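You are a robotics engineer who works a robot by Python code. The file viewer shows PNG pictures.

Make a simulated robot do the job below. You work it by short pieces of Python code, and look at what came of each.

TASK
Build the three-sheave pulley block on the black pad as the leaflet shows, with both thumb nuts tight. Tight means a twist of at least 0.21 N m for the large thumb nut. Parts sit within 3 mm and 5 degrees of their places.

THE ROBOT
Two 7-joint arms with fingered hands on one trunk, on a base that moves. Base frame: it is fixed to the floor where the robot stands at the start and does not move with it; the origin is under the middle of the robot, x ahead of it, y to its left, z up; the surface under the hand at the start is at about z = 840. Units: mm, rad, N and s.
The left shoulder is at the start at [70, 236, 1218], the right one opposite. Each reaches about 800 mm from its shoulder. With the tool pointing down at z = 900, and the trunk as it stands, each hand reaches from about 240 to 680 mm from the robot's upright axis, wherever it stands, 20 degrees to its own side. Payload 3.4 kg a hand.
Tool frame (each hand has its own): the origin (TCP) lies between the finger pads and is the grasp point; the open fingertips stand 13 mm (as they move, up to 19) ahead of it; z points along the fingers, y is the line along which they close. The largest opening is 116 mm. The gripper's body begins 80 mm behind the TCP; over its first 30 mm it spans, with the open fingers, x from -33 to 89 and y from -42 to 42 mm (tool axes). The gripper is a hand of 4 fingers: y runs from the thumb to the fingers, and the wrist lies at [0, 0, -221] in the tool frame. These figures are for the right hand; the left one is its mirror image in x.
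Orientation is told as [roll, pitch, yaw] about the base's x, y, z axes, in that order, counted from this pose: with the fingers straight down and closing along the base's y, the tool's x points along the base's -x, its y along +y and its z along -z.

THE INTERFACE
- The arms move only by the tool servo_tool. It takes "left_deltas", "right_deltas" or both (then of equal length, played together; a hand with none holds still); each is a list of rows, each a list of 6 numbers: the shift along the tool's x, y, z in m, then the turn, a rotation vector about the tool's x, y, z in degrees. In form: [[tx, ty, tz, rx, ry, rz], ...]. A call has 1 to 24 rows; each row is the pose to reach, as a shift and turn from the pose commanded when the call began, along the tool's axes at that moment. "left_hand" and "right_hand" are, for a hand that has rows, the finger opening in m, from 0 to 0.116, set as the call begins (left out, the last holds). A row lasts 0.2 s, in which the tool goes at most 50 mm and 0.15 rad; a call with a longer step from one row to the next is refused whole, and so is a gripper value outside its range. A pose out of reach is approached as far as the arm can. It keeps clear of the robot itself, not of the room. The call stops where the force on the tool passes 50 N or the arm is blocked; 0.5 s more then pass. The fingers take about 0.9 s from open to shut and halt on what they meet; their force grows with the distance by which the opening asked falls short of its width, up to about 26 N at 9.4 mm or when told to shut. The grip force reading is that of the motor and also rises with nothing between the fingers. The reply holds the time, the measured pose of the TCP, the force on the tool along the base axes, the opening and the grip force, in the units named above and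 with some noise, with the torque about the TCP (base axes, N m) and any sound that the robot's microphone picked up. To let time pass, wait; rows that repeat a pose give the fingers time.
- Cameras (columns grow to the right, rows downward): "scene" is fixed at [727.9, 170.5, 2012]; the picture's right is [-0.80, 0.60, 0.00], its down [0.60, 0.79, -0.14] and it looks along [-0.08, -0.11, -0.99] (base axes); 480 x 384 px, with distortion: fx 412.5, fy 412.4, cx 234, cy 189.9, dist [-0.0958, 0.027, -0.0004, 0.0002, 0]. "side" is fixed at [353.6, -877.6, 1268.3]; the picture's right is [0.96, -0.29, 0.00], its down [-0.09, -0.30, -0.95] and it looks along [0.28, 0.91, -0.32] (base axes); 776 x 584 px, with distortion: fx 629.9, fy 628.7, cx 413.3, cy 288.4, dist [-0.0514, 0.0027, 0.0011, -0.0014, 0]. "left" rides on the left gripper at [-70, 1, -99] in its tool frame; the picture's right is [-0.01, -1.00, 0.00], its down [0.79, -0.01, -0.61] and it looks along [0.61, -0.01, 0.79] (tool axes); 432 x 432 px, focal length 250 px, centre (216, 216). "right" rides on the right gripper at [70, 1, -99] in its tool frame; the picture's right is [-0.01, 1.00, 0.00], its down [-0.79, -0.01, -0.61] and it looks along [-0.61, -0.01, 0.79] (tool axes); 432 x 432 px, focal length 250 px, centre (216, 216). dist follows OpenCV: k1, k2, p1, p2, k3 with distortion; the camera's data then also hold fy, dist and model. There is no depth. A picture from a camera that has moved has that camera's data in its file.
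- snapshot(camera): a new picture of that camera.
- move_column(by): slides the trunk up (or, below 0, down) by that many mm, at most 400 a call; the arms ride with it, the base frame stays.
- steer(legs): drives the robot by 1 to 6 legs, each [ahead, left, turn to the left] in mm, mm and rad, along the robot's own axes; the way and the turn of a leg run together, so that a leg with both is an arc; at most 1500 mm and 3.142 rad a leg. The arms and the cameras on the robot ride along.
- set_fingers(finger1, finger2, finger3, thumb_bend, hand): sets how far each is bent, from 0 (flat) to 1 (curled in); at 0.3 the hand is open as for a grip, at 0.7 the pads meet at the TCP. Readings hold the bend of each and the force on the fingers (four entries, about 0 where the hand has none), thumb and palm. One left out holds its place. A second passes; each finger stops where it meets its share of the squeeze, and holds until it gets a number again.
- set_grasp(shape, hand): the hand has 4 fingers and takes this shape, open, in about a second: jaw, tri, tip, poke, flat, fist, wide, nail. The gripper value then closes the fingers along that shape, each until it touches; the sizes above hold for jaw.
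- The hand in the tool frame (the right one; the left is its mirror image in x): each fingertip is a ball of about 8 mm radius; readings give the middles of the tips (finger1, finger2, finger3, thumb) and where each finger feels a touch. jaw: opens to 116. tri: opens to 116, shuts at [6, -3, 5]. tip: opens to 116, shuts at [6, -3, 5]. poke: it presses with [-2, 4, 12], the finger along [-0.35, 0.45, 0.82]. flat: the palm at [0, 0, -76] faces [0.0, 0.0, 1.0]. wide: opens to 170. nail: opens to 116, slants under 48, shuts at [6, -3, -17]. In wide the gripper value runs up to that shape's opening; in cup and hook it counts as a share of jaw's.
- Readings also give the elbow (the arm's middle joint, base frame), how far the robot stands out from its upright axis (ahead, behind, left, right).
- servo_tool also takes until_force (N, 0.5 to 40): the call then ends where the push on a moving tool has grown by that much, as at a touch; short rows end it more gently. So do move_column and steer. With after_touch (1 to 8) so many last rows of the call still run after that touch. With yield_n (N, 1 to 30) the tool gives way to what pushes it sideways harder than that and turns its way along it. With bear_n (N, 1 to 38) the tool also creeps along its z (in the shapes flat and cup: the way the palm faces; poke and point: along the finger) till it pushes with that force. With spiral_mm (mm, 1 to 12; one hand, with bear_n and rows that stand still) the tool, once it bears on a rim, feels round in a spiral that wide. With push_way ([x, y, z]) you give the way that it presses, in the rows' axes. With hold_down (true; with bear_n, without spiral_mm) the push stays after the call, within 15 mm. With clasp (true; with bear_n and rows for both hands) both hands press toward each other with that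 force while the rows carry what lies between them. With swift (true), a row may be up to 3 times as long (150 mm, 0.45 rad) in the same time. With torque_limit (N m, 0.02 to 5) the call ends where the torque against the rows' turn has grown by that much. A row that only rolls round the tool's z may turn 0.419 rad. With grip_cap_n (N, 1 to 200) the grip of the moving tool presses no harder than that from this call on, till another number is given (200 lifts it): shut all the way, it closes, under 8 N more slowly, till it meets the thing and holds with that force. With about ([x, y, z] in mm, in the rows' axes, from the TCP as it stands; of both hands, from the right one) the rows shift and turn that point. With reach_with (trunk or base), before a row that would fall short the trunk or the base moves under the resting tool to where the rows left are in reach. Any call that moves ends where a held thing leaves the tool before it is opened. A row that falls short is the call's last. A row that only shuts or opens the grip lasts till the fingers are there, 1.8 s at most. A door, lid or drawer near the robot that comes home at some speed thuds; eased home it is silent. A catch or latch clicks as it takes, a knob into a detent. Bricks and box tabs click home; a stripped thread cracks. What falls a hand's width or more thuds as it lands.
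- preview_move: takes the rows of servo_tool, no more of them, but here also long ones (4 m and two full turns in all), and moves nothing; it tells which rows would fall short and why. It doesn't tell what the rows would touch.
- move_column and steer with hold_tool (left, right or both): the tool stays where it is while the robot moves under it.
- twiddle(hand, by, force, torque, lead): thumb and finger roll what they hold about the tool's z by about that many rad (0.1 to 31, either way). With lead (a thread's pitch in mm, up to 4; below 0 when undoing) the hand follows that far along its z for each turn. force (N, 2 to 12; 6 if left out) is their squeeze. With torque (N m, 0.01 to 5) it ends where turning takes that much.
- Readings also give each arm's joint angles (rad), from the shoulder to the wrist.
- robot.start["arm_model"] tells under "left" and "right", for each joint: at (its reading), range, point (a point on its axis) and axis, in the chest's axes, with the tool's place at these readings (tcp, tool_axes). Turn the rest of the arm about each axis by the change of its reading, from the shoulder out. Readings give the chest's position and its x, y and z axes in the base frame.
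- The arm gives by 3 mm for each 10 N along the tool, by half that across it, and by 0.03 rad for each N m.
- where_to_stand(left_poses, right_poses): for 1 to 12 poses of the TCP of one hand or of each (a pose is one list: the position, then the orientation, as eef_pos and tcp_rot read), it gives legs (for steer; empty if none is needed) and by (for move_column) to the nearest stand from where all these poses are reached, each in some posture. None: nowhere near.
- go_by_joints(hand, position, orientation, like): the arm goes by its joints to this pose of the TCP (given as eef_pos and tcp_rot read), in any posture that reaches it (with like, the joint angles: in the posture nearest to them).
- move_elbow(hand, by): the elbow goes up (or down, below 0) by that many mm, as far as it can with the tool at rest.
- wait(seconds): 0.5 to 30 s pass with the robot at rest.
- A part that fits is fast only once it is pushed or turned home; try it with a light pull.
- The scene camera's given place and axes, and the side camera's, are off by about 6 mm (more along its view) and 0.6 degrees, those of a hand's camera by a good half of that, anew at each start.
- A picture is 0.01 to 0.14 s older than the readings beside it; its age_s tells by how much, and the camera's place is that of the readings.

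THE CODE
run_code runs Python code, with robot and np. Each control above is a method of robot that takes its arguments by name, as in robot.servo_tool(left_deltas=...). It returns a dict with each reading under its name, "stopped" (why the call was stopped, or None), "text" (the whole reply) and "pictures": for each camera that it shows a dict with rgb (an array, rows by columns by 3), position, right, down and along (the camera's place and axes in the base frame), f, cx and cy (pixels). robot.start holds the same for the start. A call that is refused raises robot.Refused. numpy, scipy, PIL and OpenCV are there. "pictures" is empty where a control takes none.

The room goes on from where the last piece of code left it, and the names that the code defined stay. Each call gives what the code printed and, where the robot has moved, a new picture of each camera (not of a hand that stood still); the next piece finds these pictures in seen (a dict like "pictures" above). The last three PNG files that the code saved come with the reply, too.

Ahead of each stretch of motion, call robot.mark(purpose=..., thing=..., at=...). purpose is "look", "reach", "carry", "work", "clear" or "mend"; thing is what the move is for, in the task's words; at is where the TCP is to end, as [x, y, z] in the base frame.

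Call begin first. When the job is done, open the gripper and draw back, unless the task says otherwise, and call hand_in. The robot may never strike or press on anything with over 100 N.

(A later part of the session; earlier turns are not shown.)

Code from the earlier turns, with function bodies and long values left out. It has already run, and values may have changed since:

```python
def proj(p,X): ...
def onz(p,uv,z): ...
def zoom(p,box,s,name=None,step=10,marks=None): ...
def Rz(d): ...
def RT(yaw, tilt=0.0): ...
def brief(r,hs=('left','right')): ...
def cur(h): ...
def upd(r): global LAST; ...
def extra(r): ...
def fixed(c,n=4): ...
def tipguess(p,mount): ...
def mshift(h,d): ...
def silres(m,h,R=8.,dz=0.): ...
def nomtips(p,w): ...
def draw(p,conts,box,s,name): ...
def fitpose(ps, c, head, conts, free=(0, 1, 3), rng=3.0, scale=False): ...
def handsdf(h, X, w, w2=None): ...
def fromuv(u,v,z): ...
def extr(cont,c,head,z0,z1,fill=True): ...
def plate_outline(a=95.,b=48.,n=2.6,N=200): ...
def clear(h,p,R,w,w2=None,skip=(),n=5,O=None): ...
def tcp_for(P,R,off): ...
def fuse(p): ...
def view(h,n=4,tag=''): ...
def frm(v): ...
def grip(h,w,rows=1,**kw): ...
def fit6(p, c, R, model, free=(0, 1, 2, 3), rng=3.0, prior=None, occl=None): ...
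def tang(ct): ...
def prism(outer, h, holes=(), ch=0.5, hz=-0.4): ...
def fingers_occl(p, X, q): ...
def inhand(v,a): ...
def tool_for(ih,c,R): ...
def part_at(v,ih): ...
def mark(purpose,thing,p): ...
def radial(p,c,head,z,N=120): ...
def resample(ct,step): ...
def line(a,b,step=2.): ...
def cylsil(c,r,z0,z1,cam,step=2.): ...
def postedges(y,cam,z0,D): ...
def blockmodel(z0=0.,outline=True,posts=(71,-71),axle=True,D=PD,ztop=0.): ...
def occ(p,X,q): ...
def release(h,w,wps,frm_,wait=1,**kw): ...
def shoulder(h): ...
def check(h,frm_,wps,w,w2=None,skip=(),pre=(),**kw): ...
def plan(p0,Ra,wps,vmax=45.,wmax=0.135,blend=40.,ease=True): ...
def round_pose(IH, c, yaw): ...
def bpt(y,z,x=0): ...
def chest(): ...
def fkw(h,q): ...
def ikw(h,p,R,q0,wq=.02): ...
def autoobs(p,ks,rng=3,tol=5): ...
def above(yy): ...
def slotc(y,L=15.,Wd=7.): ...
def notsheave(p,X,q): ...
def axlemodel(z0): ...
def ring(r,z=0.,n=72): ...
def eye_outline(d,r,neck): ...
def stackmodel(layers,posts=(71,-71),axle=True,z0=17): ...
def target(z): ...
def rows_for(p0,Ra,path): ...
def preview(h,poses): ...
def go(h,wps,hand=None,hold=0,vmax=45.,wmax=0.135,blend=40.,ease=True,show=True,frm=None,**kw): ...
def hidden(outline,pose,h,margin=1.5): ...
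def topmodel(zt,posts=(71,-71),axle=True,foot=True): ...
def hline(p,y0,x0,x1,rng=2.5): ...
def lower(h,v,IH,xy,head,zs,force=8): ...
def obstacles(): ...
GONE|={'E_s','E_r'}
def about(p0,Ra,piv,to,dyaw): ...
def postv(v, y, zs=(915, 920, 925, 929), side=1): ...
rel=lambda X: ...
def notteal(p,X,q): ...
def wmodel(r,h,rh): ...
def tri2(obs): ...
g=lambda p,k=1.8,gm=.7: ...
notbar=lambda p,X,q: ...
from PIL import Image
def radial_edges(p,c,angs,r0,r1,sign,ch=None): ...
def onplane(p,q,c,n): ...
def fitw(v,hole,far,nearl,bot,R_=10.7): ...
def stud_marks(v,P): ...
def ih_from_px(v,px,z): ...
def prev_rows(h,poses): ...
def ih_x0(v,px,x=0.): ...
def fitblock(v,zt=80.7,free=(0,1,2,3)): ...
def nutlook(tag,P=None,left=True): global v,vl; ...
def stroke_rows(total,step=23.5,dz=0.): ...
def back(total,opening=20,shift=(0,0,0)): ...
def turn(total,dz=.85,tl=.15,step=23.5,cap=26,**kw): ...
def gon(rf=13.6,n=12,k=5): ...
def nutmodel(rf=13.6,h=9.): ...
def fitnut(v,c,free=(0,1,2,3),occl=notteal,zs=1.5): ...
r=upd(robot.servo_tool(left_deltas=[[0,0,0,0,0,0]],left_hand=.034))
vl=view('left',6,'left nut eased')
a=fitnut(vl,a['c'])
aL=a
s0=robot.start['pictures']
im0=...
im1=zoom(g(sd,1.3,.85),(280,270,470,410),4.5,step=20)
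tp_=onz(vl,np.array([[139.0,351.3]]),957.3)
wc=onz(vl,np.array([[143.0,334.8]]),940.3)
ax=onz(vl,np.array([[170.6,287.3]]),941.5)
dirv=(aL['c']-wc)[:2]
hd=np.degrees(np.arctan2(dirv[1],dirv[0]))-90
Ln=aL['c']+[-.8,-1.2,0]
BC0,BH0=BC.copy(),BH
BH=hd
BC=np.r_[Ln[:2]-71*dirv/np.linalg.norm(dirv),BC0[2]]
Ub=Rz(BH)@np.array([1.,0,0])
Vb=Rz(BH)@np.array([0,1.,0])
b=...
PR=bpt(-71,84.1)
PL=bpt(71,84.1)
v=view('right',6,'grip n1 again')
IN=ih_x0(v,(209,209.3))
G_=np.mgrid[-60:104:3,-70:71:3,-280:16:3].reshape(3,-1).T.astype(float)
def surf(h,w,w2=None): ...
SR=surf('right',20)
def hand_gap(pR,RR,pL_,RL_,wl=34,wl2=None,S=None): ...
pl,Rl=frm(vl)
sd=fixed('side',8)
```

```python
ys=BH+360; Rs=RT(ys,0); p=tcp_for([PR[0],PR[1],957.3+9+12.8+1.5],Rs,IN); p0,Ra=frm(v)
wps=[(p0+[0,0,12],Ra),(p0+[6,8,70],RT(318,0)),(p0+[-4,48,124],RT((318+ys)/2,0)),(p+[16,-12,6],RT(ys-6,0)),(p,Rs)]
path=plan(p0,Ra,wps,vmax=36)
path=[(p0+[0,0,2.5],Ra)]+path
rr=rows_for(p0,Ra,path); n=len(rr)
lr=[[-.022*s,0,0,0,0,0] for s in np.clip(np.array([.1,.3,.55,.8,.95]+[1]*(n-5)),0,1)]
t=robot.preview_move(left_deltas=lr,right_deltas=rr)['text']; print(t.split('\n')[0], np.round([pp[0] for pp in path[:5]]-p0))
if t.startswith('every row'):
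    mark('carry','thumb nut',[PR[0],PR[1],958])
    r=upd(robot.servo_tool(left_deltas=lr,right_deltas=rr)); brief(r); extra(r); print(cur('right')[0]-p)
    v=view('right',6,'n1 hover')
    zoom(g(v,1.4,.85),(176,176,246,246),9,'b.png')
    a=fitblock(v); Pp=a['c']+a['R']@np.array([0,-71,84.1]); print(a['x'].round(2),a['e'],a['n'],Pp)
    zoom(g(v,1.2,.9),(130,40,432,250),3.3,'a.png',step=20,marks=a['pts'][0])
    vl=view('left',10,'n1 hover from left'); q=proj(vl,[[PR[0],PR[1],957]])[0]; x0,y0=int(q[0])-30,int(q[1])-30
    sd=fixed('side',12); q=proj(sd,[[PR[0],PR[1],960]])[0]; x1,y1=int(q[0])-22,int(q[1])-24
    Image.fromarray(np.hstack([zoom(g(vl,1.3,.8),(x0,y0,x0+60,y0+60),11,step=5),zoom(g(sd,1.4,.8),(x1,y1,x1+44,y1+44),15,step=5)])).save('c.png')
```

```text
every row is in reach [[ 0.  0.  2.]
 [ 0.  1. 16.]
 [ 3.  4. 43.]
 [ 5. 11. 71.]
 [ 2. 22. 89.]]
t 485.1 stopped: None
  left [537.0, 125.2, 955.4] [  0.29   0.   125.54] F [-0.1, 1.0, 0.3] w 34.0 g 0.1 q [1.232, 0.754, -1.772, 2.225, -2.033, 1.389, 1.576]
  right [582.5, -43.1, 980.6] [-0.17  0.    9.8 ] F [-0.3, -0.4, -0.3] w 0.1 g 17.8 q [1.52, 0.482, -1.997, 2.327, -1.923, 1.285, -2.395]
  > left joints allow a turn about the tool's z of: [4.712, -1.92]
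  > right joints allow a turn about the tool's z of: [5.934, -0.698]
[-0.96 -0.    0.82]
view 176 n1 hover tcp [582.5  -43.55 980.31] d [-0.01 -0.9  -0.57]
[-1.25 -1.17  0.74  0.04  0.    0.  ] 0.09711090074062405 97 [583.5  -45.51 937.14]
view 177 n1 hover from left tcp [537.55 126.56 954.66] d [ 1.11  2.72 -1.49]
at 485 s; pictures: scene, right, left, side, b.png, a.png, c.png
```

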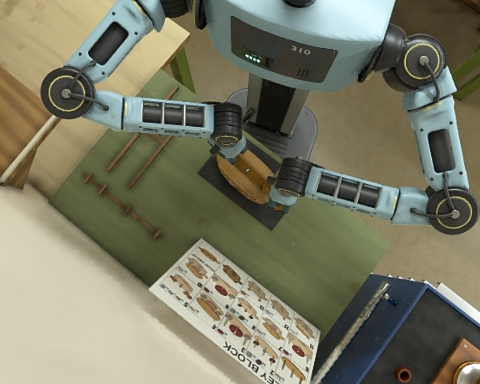

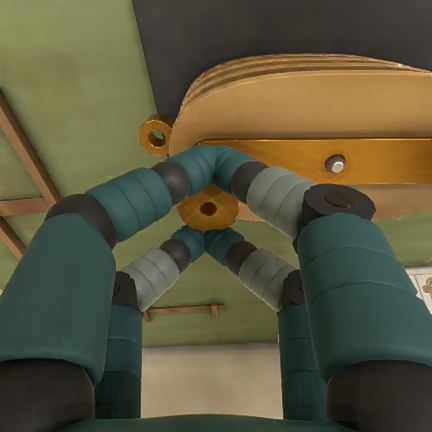

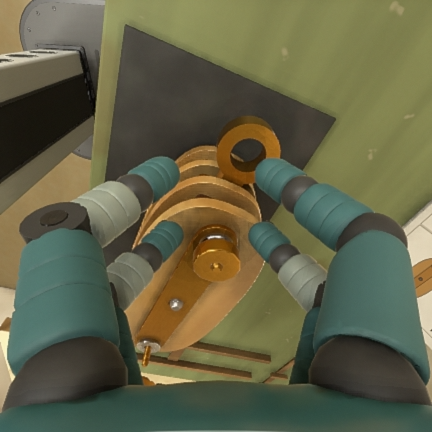

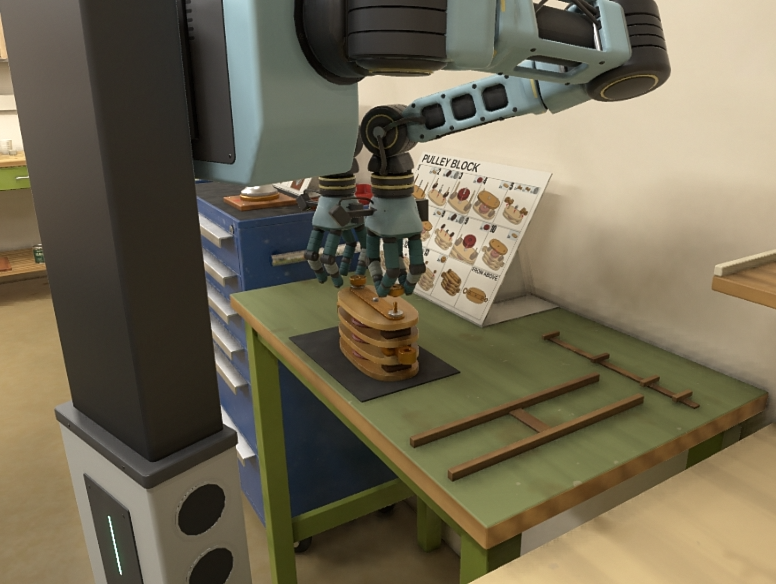

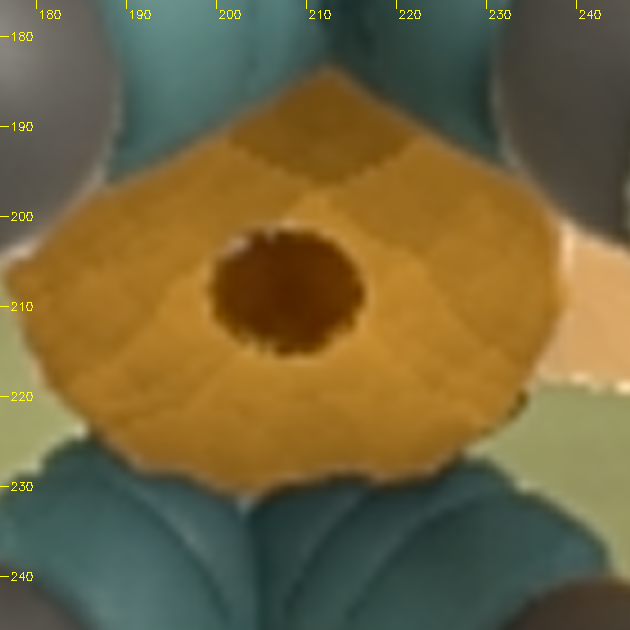

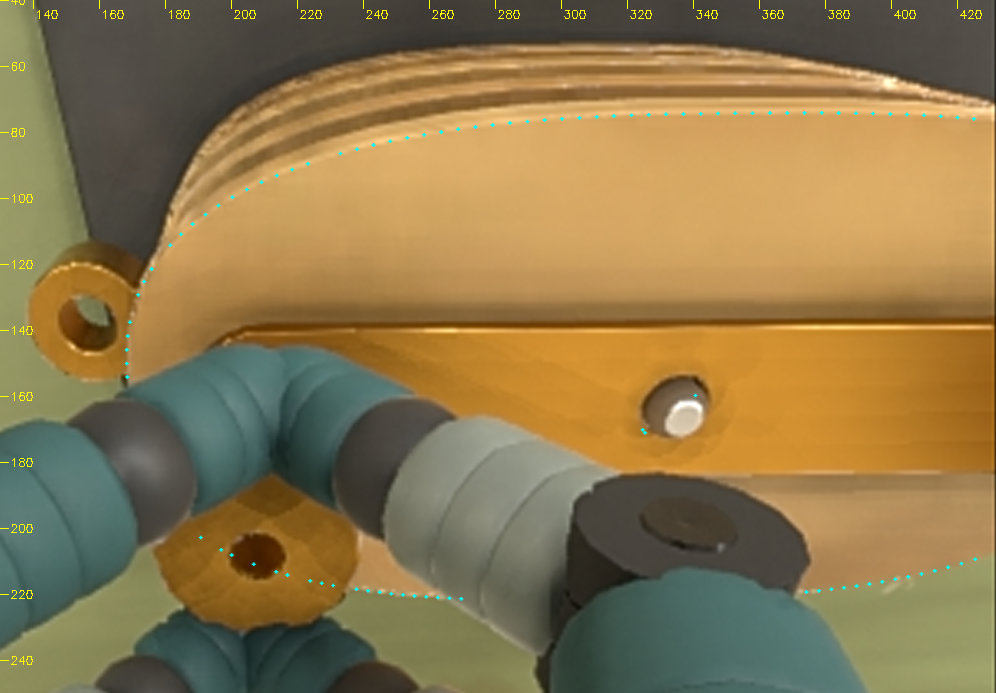

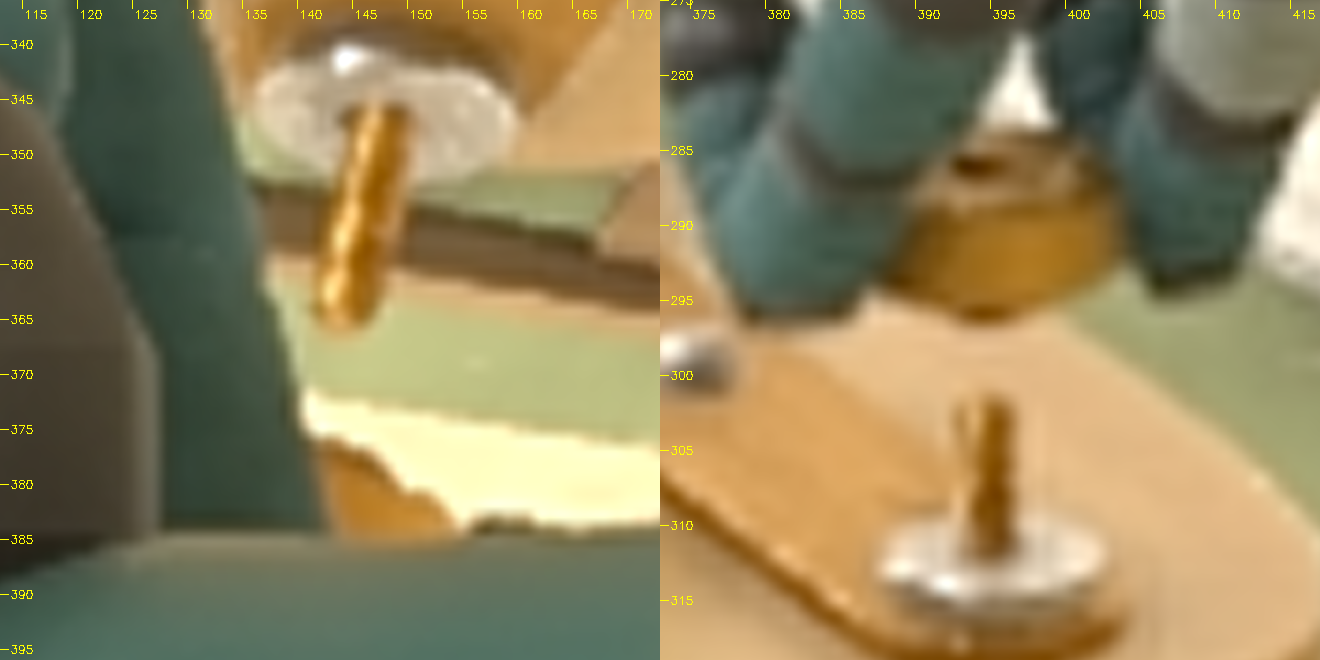

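```python
IN=ih_x0(v,(207.8,208.5)); cN=v['tp']+v['tR']@IN; e=cN-Pp; print(IN,'nut-post u,v,z',e@Ub,e@Vb,e[2])
p0,Ra=frm(v)
d=-(e@Vb)*Vb-0.5*(e@Ub)*Ub
print(d)
path=[(p0+d*s+[0,0,z],Ra) for s,z in ((.7,-2.5),(1,-5),(1,-7))]
r=upd(robot.servo_tool(right_deltas=rows_for(p0,Ra,path),until_force=3)); brief(r,['right']); extra(r)
def nutlookR(tag):
    global v,vl
    v=view('right',6,tag)
    ims=[zoom(g(v,1.4,.85),(176,176,246,246),8.58)[:600,:600]]
    sd=fixed('side',12); q=proj(sd,[[PR[0],PR[1],955]])[0]; x0,y0=int(q[0])-20,int(q[1])-20
    ims.append(zoom(g(sd,1.4,.8),(x0,y0,x0+40,y0+40),15,step=5))
    vl=view('left',12,tag+' from left'); ims.append(zoom(g(vl,1.3,.8),(120,336,170,386),12,step=5))
    Image.fromarray(np.hstack(ims)).save('a.png')
nutlookR('n1 over tip')
a=fitblock(v); Pp=a['c']+a['R']@np.array([0,-71,84.1]); e=v['tp']+v['tR']@IN-Pp; print(a['x'].round(2),a['e'],'nut-post',e@Ub,e@Vb,e[2])
```

```text
[ 0.   -1.99 -0.22] nut-post u,v,z -0.6507515172805328 0.1183154170751355 43.39597735479833
[ 0.34 -0.06  0.  ]
t 486.3 stopped: None
  right [584.3, -43.8, 971.9] [-0.06  0.    9.8 ] F [0.2, -0.1, 0.1] w 0.1 g 17.9 q [1.508, 0.482, -2.012, 2.314, -1.944, 1.274, -2.398]
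  > right joints allow a turn about the tool's z of: [5.934, -0.698]
view 178 n1 over tip tcp [583.99 -44.15 972.66] d [-0.63 -0.7   1.52]
view 179 n1 over tip from left tcp [537.6  126.56 954.6 ] d [ 1.    2.72 -1.39]
[-1.16 -1.19  0.62 -0.15  0.    0.  ] 0.14047568648249578 nut-post 0.8638140451902628 -0.6933753041328165 35.866868605383615
at 486 s; pictures: scene, right, side, a.png
```

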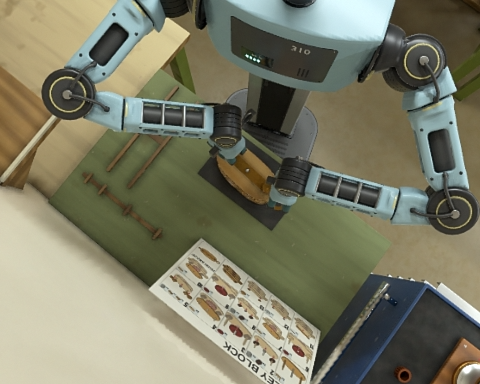

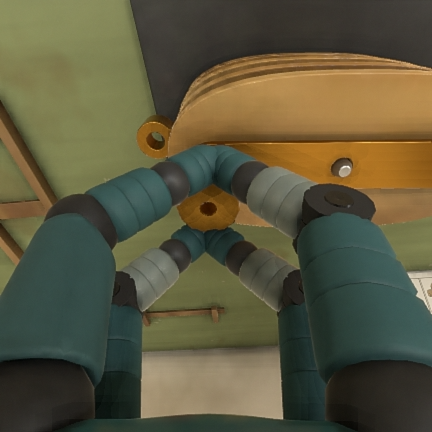

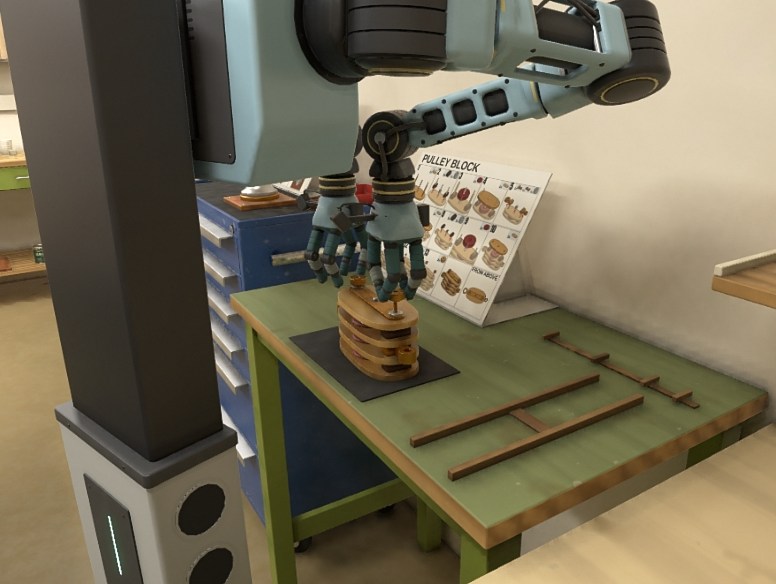

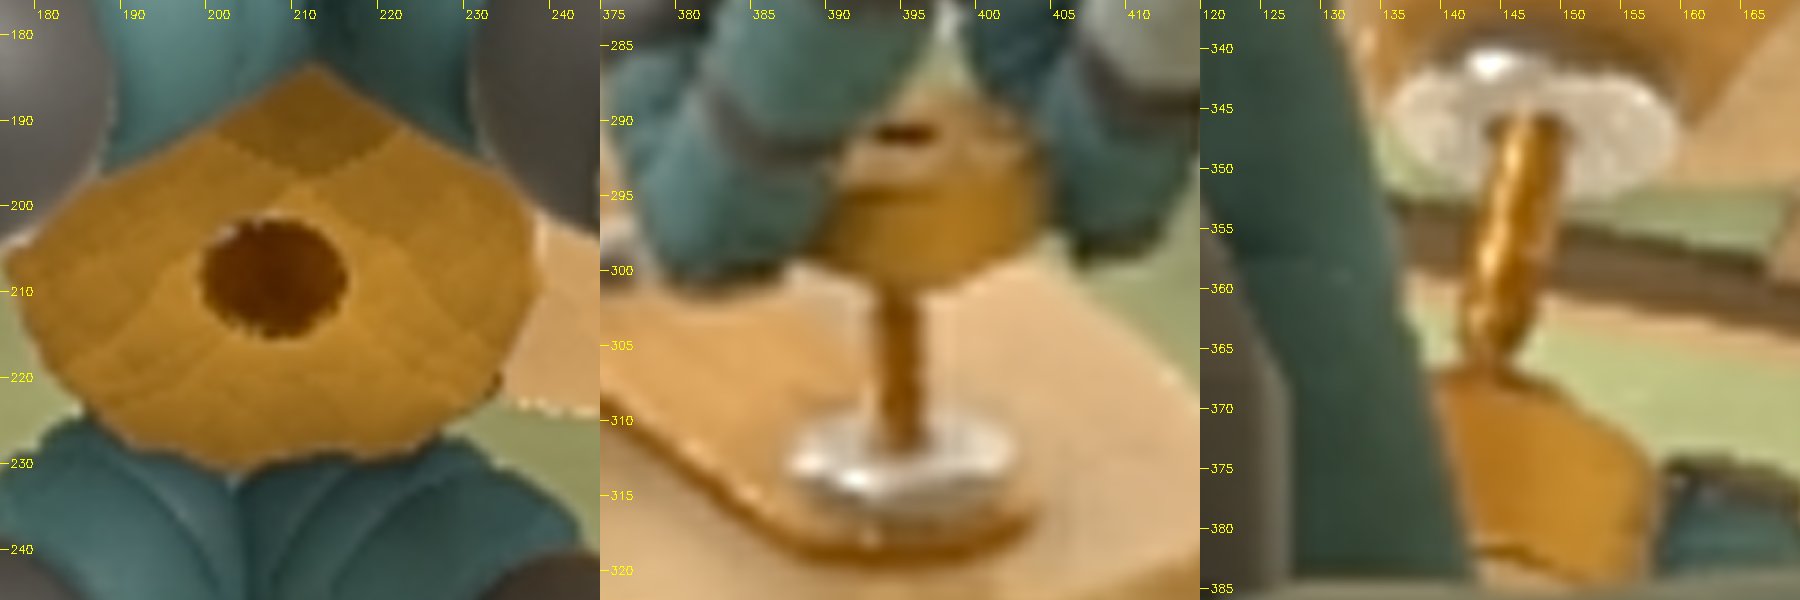

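```python
p0,Ra=frm(v)
d=-.8*Ub+.5*Vb
zs=[-.5,-1.8,-3.2,-4.8,-6.6,-8.6,-10.6,-12.4,-14,-15.4,-16.8]
path=[(p0+d+[0,0,z],Ra) for z in zs]
r=upd(robot.servo_tool(right_deltas=rows_for(p0,Ra,path),until_force=3)); brief(r,['right']); extra(r); print(r['right_finger forces'],r['right_ft_torque'])
nutlookR('n1 touch')
a=fitblock(v); Pp=a['c']+a['R']@np.array([0,-71,84.1]); e=v['tp']+v['tR']@IN-Pp; print(a['x'].round(2),a['e'],'nut-post',e@Ub,e@Vb,e[2])
```

```text
t 489.1 stopped: stopped in row 11 (right hand): the force on the tool changed by as much as was asked; the commanded pose now lies on the row's line, as far along as the tool got
  right [583.2, -42.3, 960.1] [ 0.   -0.23 10.2 ] F [0.3, 0.4, -1.4] w 0.0 g 22.0 q [1.48, 0.466, -2.039, 2.29, -1.988, 1.255, -2.396]
  > right joints allow a turn about the tool's z of: [6.109, -0.698]
  > stopped in row 11 (right hand): the force on the tool changed by as much as was asked; the commanded pose now lies on the row's line, as far along as the tool got
[0.0, 0.0, 0.0, 0.1, 0.0, 0.1] [0.0, 0.0, 0.0]
view 180 n1 touch tcp [583.02 -42.78 959.16] d [-0.36 -0.95 -1.88]
view 181 n1 touch from left tcp [537.6  126.56 954.6 ] d [ 1.    2.72 -1.39]
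[-1.02 -0.82  1.23  0.17  0.    0.  ] 0.047962163613903035 nut-post -0.43730884837110623 0.4815213777660501 21.7466862910004
at 489 s; pictures: scene, right, side, a.png
```

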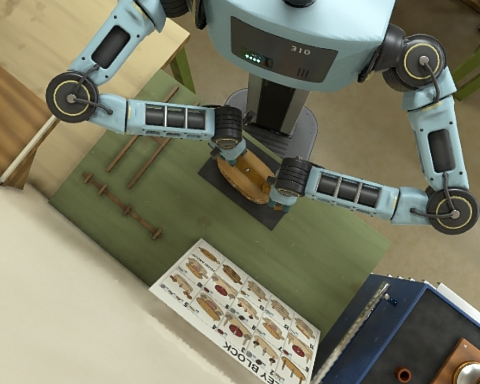

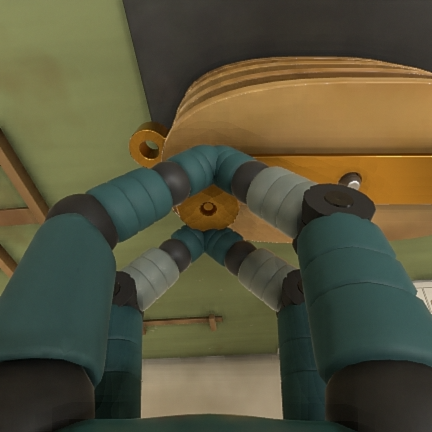

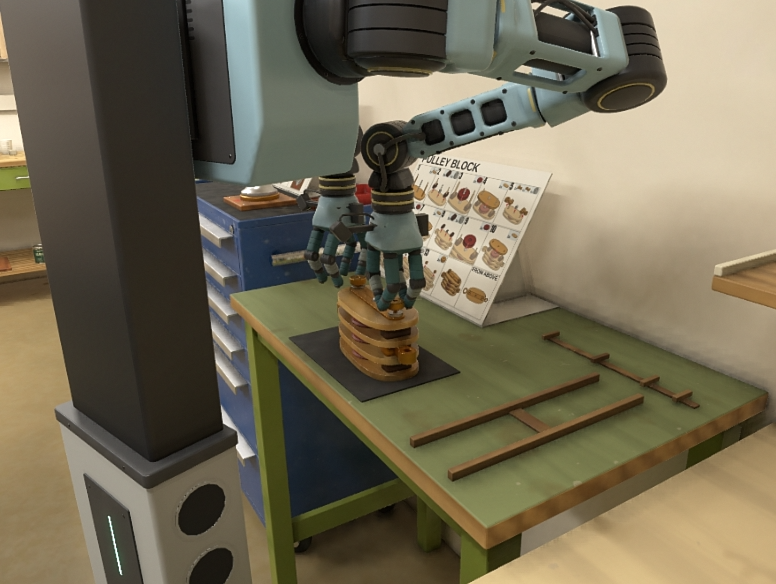

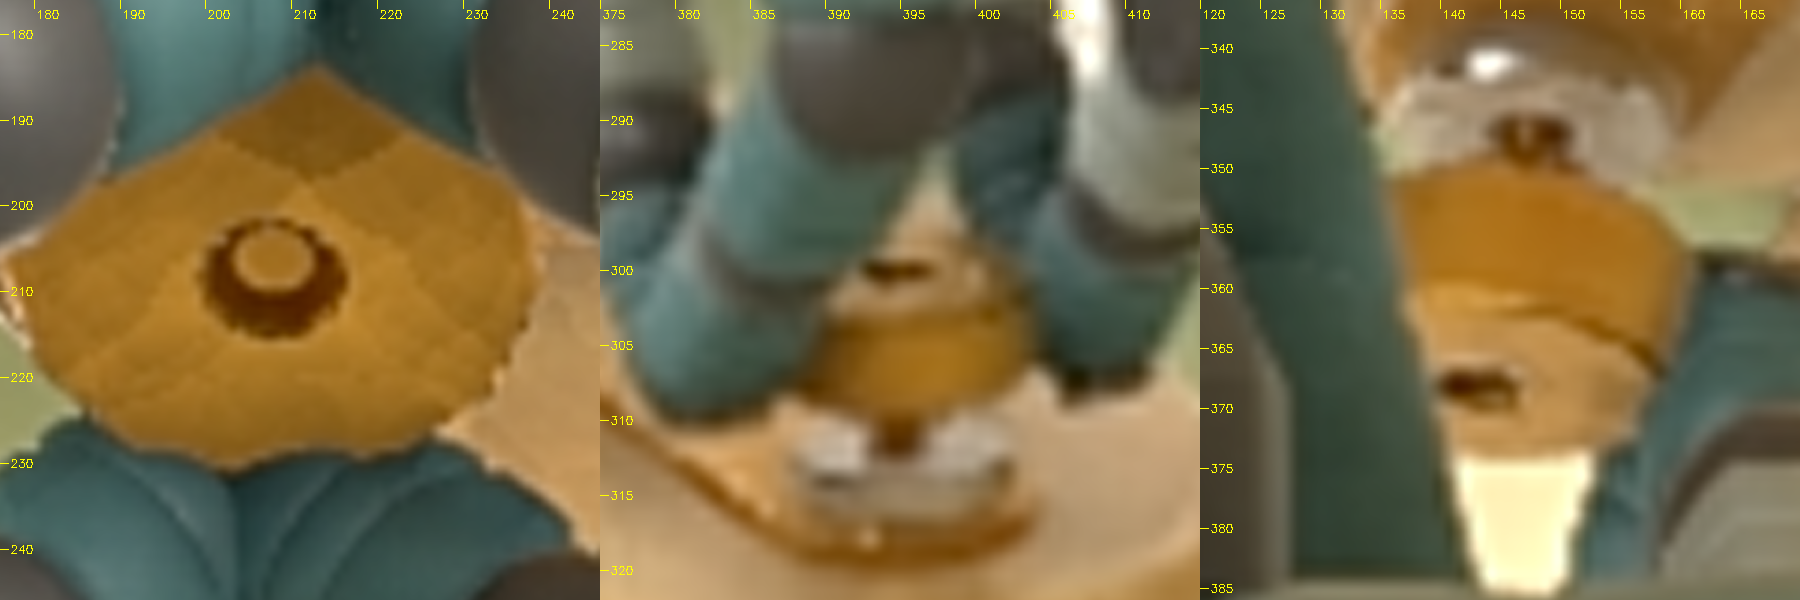

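```python
mark('work','thumb nut',[PR[0],PR[1],955.])
z0=v['tp'][2]
try:
    r=upd(robot.servo_tool(right_deltas=stroke_rows(300),bear_n=3.5,torque_limit=.15,about=[0,-1.8,0]))
except robot.Refused as e:
    print('refused',e); r=None
if r:
    brief(r,['right']); extra(r); print(r['right_finger forces'],r['right_ft_torque'],r['right_fingertips'],'elbow',r['right_elbow'],'left F',r['left_ft_force'])
    nutlookR('n1 stroke 1'); print('dz',v['tp'][2]-z0)
```

```text
t 492.6 stopped: None
  right [581.3, -44.2, 956.3] [ 0.11  0.   70.02] F [0.2, 0.0, 4.4] w 0.2 g 25.8 q [0.546, 0.541, -1.272, 2.288, -2.431, 1.852, 2.407]
  > right joints allow a turn about the tool's z of: [0.873, -5.934]
[0.0, 0.1, 0.0, 0.0, 0.0, 0.0] [0.0, 0.01, 0.0] [[18.5, 2.6, 4.3], [-18.6, -1.2, 0.4], [-19.2, -6.4, 4.3], [20.2, -1.6, 0.8]] elbow [703.8, -316.9, 1115.6] left F [-0.2, 0.0, 0.0]
view 182 n1 stroke 1 tcp [580.97 -44.13 956.69] d [-0.67  0.15  0.77]
view 183 n1 stroke 1 from left tcp [537.65 126.85 954.56] d [ 1.1   2.71 -1.48]
dz -2.474629541726017
at 493 s; pictures: scene, right, side, a.png
```

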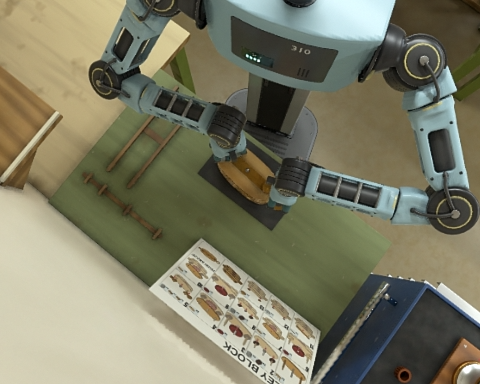

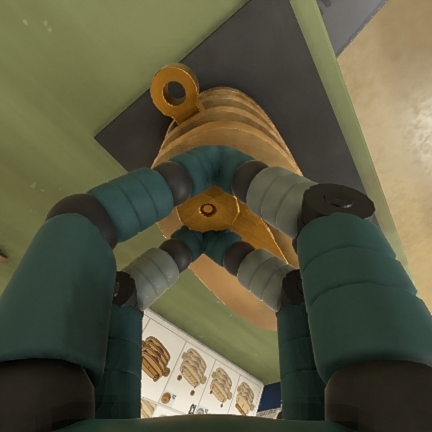

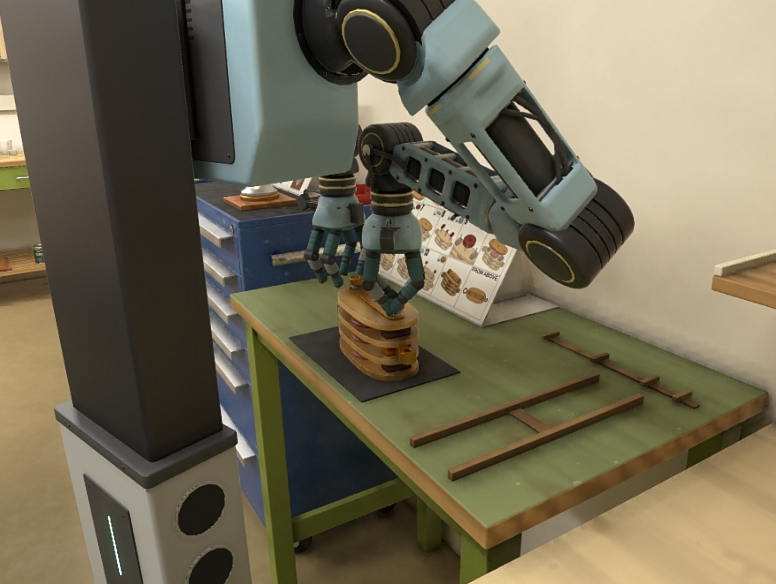

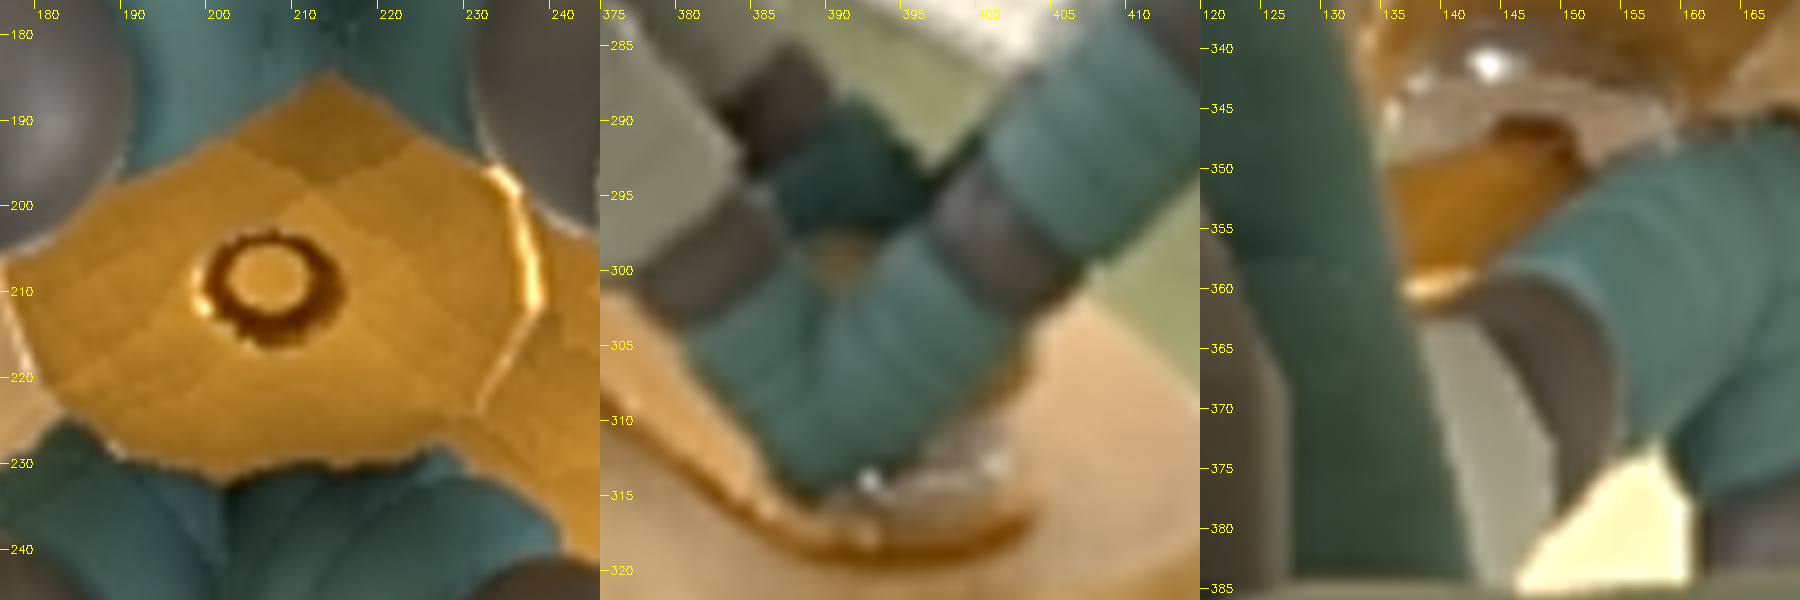

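```python
r=back(300,shift=(0,-1.9,-1.8))
nutlookR('n1 back 1')
a=fitnut(v,v['tp']); print('in tool',inhand(v,a)[0])
```

```text
t 497.0 stopped: None
  right [582.3, -45.1, 958.7] [ 0.17 -0.4  10.08] F [-0.2, 0.7, 0.6] w 20.0 g 0.0 q [1.522, 0.447, -2.08, 2.295, -1.984, 1.216, -2.368]
  > right joints allow a turn about the tool's z of: [6.109, -0.698]
  ff [0.0, 0.1, 0.0, 0.0, 0.1, 0.0] elbow [790.5, -231.6, 1296.9]
view 184 n1 back 1 tcp [582.59 -45.27 958.19] d [ 0.58 -0.34 -1.01]
view 185 n1 back 1 from left tcp [537.6  126.51 954.65] d [ 1.    2.82 -1.49]
nut [582.79 -45.7  959.09] flat normal 19.6 e 0.278 70
in tool [-0.13 -0.46 -0.9 ]
at 497 s; pictures: scene, right, side, a.png
```

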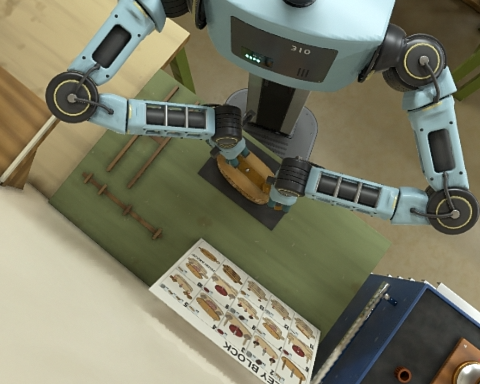

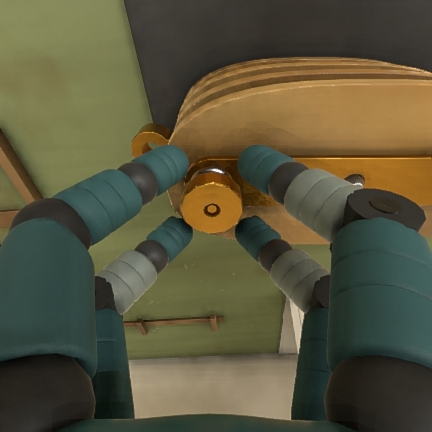

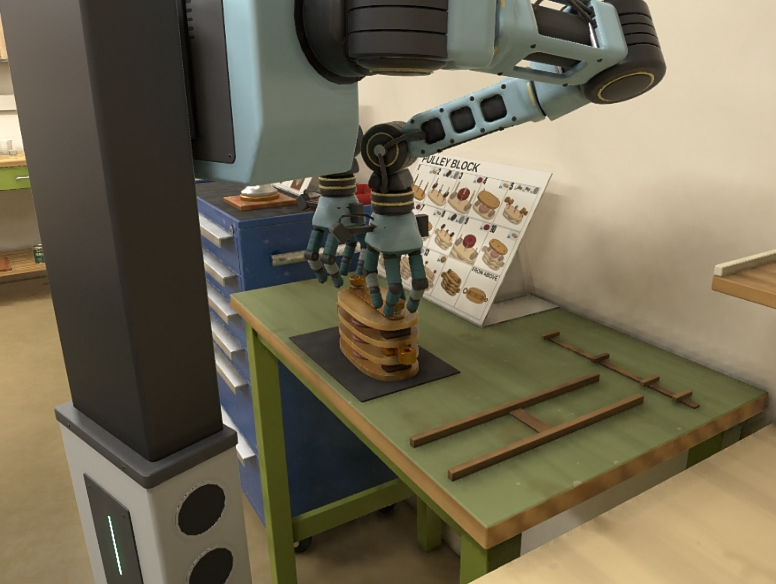

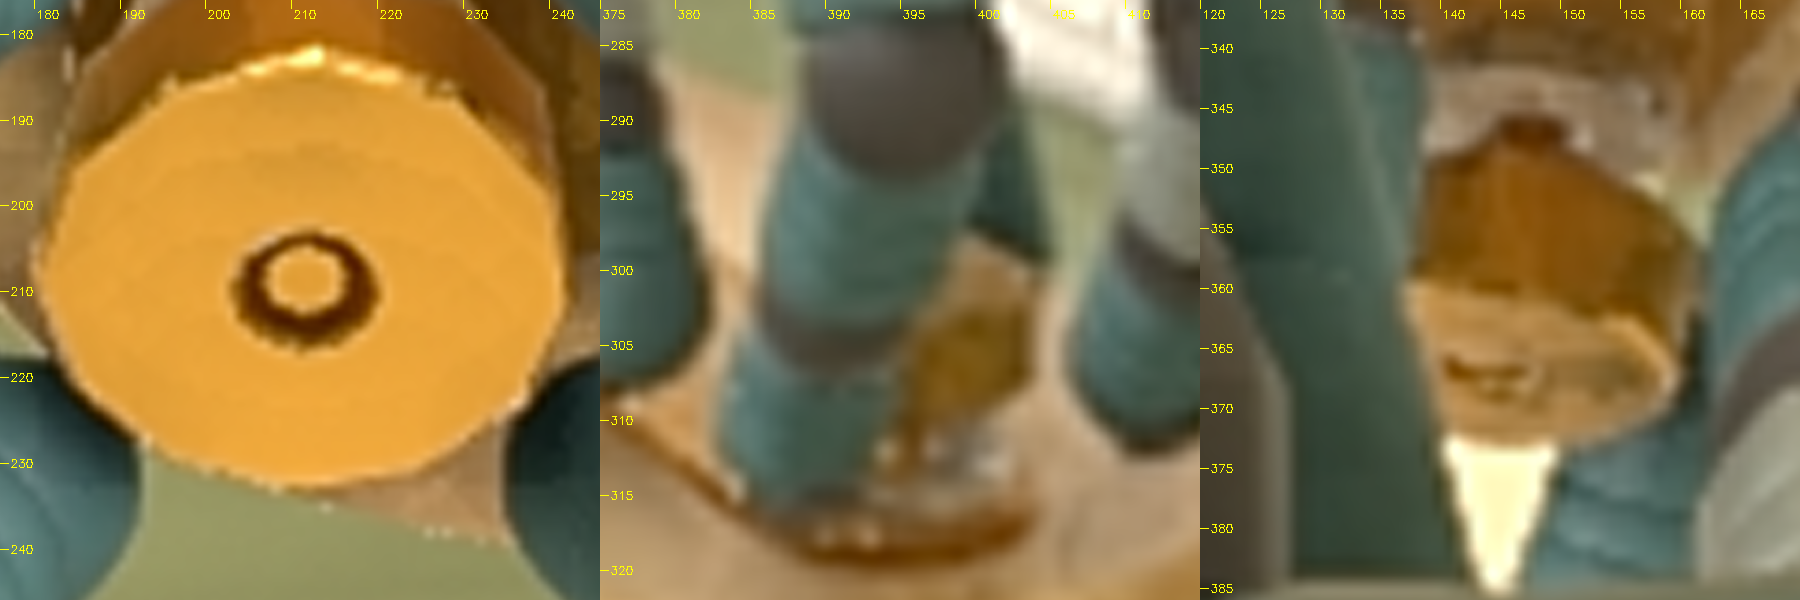

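```python
ims=[]; ih=inhand(v,a)[0]
for k in (2,3,4):
    r=turn(300,dz=.8,tl=.13)
    if r['stopped'] is not None: break
    r=back(300)
    if r['stopped'] is not None: break
    nutlookR(f'n1 back {k}'); ims.append(np.array(Image.open('a.png')))
    a=fitnut(v,v['tp']); ih=inhand(v,a)[0]; print('in tool',ih)
    if np.linalg.norm(ih[:2])>2.2 or abs(ih[2]+.5)>2.5: print('off centre'); break
if ims: Image.fromarray(np.vstack(ims)).resize((1350,450*len(ims))).save('a.png')
```

```text
t 501.4 stopped: None
  right [583.0, -44.6, 957.0] [-0.06 -0.23 69.84] F [-0.9, -0.6, 0.4] w 0.2 g 17.6 q [0.628, 0.565, -1.339, 2.293, -2.384, 1.808, 2.459]
  > right joints allow a turn about the tool's z of: [0.873, -5.934]
  ff [0.0, 0.1, 0.0, 0.1, 0.1, 0.1] T [-0.02, -0.03, -0.02] tips [[19.0, 4.5, 3.0], [-19.1, 4.2, 4.0], [-19.1, -3.0, 1.5], [19.8, -2.9, 3.1]]
t 505.8 stopped: None
  right [583.1, -44.6, 957.3] [ 0.23 -0.11 10.08] F [0.1, 0.7, 1.3] w 19.4 g 0.0 q [1.511, 0.452, -2.079, 2.293, -1.991, 1.218, -2.375]
  > right joints allow a turn about the tool's z of: [6.109, -0.698]
  ff [0.0, 0.1, 0.0, 0.0, 0.2, 0.1] elbow [790.3, -232.6, 1295.3]
view 186 n1 back 2 tcp [582.71 -44.61 957.31] d [-0.77 -0.01  0.03]
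view 187 n1 back 2 from left tcp [537.6  126.56 954.65] d [ 1.    2.72 -1.49]
nut [582.51 -44.76 957.72] flat normal 12.1 e 0.273 74
in tool [ 0.23 -0.12 -0.41]
t 510.1 stopped: None
  right [582.5, -44.2, 956.0] [-0.11 -0.06 69.96] F [-0.9, 0.3, -0.2] w 0.0 g 18.0 q [0.628, 0.567, -1.342, 2.285, -2.384, 1.799, 2.454]
  > right joints allow a turn about the tool's z of: [0.873, -5.934]
  ff [0.0, 0.0, 0.1, 0.0, 0.0, 0.0] T [0.02, 0.03, 0.02] tips [[18.6, 4.7, 3.5], [-18.9, 5.5, 3.0], [-19.2, -3.0, 1.3], [19.3, -4.8, 3.6]]
t 514.5 stopped: None
  right [583.8, -44.5, 956.2] [ 0.    0.06 10.08] F [-0.1, 0.0, 0.0] w 20.6 g 0.0 q [1.52, 0.452, -2.077, 2.293, -1.977, 1.216, -2.379]
  > right joints allow a turn about the tool's z of: [6.109, -0.698]
  ff [0.0, 0.0, 0.1, 0.0, 0.1, 0.1] elbow [791.7, -236.2, 1290.9]
view 188 n1 back 3 tcp [583.3  -45.22 956.26] d [-1.   -1.44  0.13]
view 189 n1 back 3 from left tcp [537.6  126.56 954.65] d [ 1.    2.72 -1.49]
nut [583.26 -44.86 956.95] flat normal 29.6 e 0.205 70
in tool [-0.02  0.36 -0.69]
t 519.4 stopped: None
  right [581.9, -45.4, 955.0] [-0.06 -0.23 69.9 ] F [-4.4, 1.6, -0.1] w 0.2 g 26.0 q [0.634, 0.571, -1.347, 2.288, -2.384, 1.796, 2.459]
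  > right joints allow a turn about the tool's z of: [0.873, -5.934]
  ff [0.0, 0.0, 0.0, 0.0, 0.0, 0.0] T [0.01, 0.03, 0.01] tips [[19.0, 5.9, 4.0], [-19.8, 5.5, 3.7], [-18.9, -3.6, 2.0], [18.5, -3.7, 2.7]]
t 523.7 stopped: None
  right [581.4, -45.4, 955.2] [ 0.17 -0.17 10.03] F [-0.7, -0.2, 0.8] w 22.2 g 0.0 q [1.525, 0.445, -2.089, 2.293, -1.986, 1.206, -2.368]
  > right joints allow a turn about the tool's z of: [6.109, -0.698]
  ff [0.1, 0.0, 0.1, 0.1, 0.0, 0.0] elbow [791.4, -233.3, 1297.3]
view 190 n1 back 4 tcp [581.71 -45.58 954.86] d [ 0.62 -0.36 -0.68]
view 191 n1 back 4 from left tcp [537.6  126.56 954.65] d [ 1.    2.72 -1.49]
nut [582.06 -45.38 955.86] flat normal 27.0 e 0.235 76
in tool [-0.38  0.14 -1.  ]
at 524 s; pictures: scene, side, a.png
```

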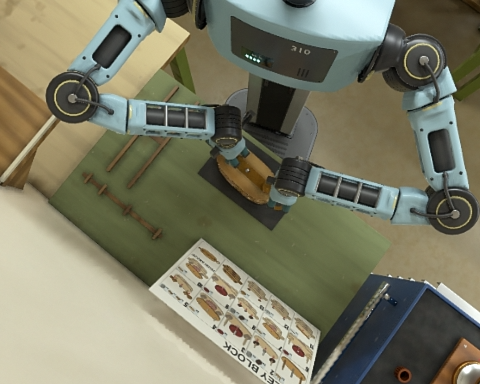

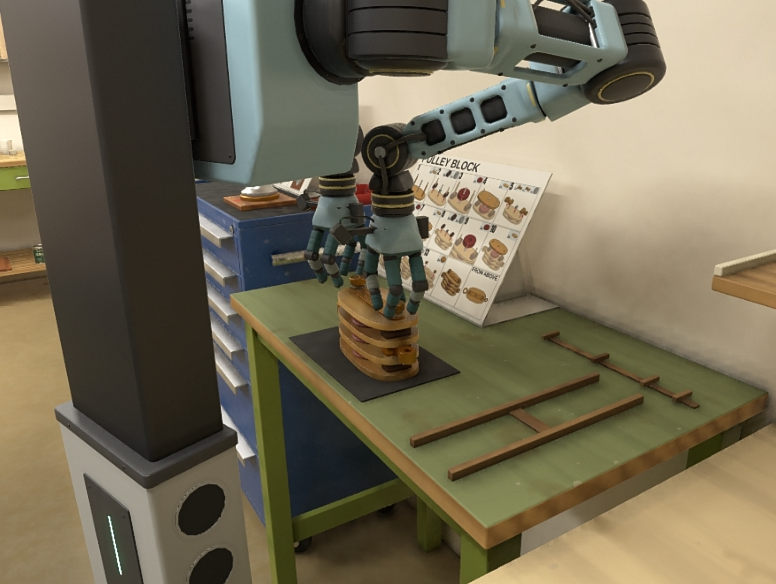

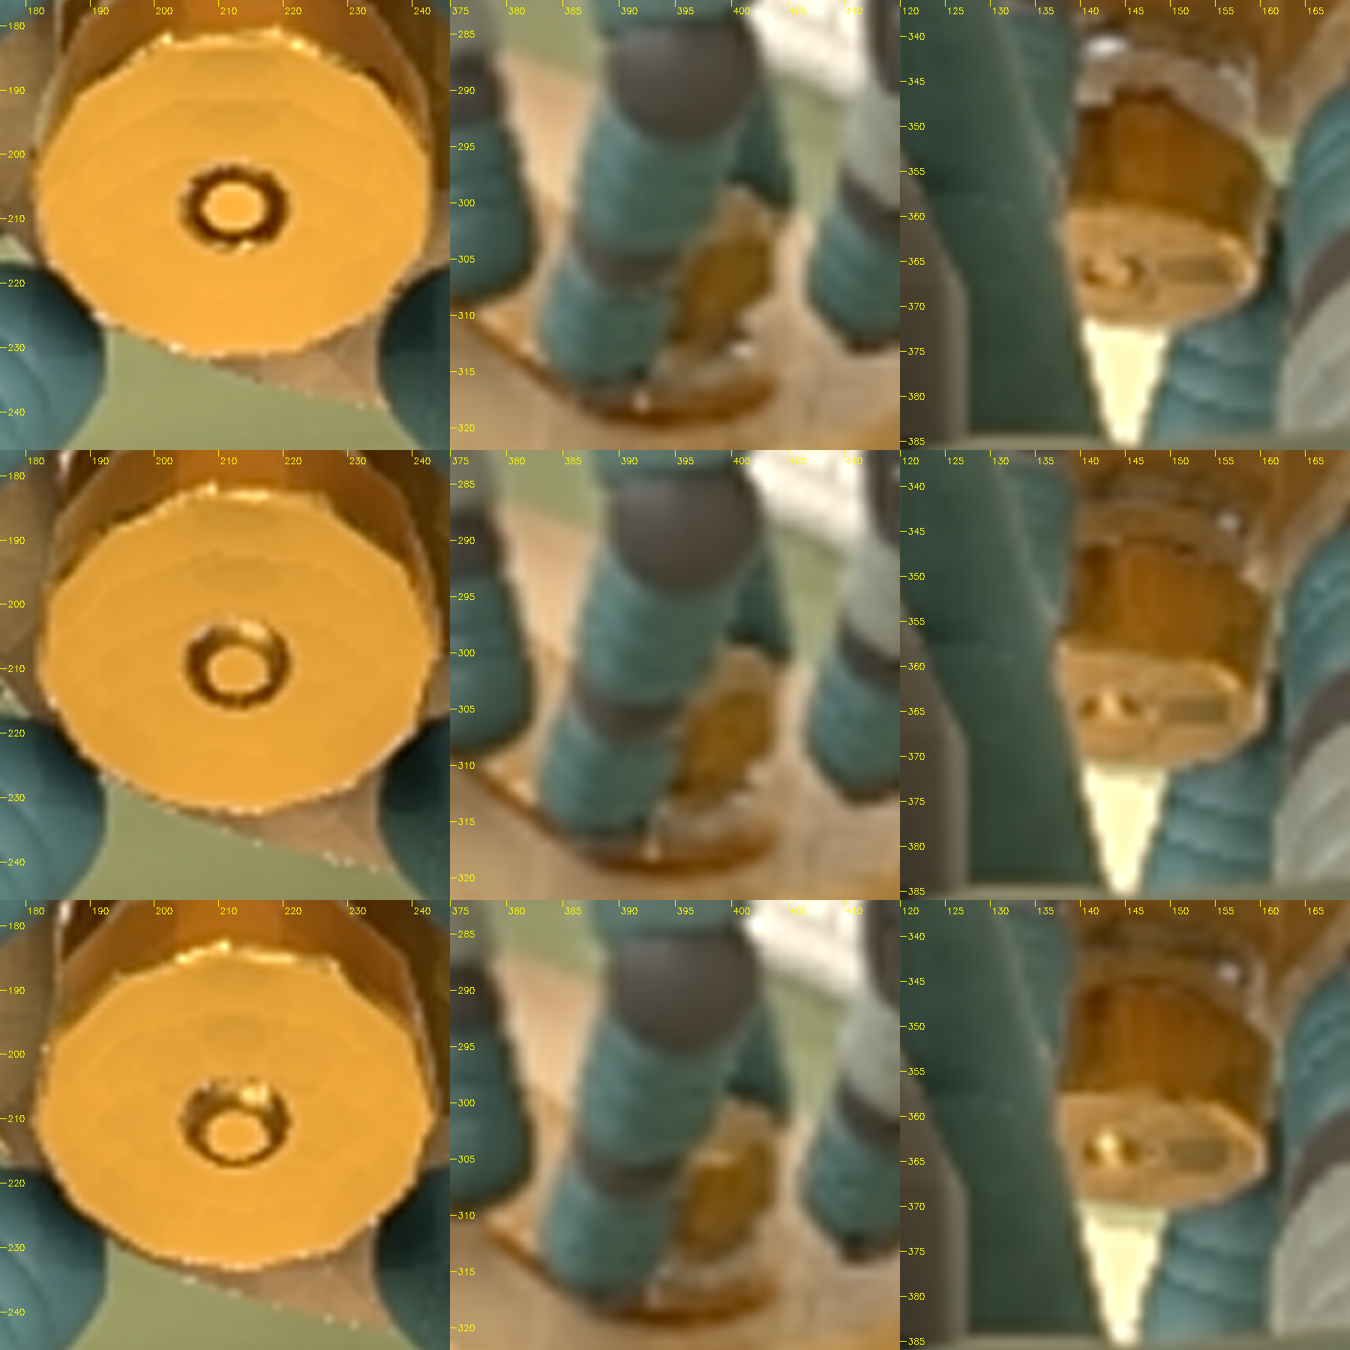

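```python
angs=np.r_[10,28,np.arange(51,240,23),np.arange(250,315,10)]
rows=[[0,0,0,0,0,0]]+[[0,0,float(.6*x/300/1000),0,0,float(x)] for x in angs]
print(angs)
r=upd(robot.servo_tool(right_deltas=rows,right_hand=0.,grip_cap_n=26,torque_limit=.09)); brief(r,['right']); extra(r); print(r['right_ft_torque'],r['right_fingertips'],r['right_elbow'])
nutlookR('n1 stroke 5')
```

```text
[ 10  28  51  74  97 120 143 166 189 212 235 250 260 270 280 290 300 310]
t 528.7 stopped: stopped in row 19 (right hand): the torque grew by the amount asked; the commanded pose is now the measured one
  right [583.4, -45.1, 953.9] [ 0.23  0.   75.17] F [-0.3, -1.1, -0.4] w 0.0 g 26.1 q [0.653, 0.574, -1.365, 2.281, -2.37, 1.778, 2.377]
  > right joints allow a turn about the tool's z of: [0.873, -5.934]
  > stopped in row 19 (right hand): the torque grew by the amount asked; the commanded pose is now the measured one
[0.05, 0.02, 0.01] [[19.4, 2.2, 1.8], [-18.8, 5.3, 4.1], [-18.9, 1.5, 0.0], [19.7, -3.9, 2.7]] [722.7, -313.3, 1131.6]
view 192 n1 stroke 5 tcp [583.97 -44.78 953.56] d [ 1.15  0.64 -0.67]
view 193 n1 stroke 5 from left tcp [537.85 126.46 954.55] d [ 1.09  2.73 -1.5 ]
at 529 s; pictures: scene, right, side, a.png
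```

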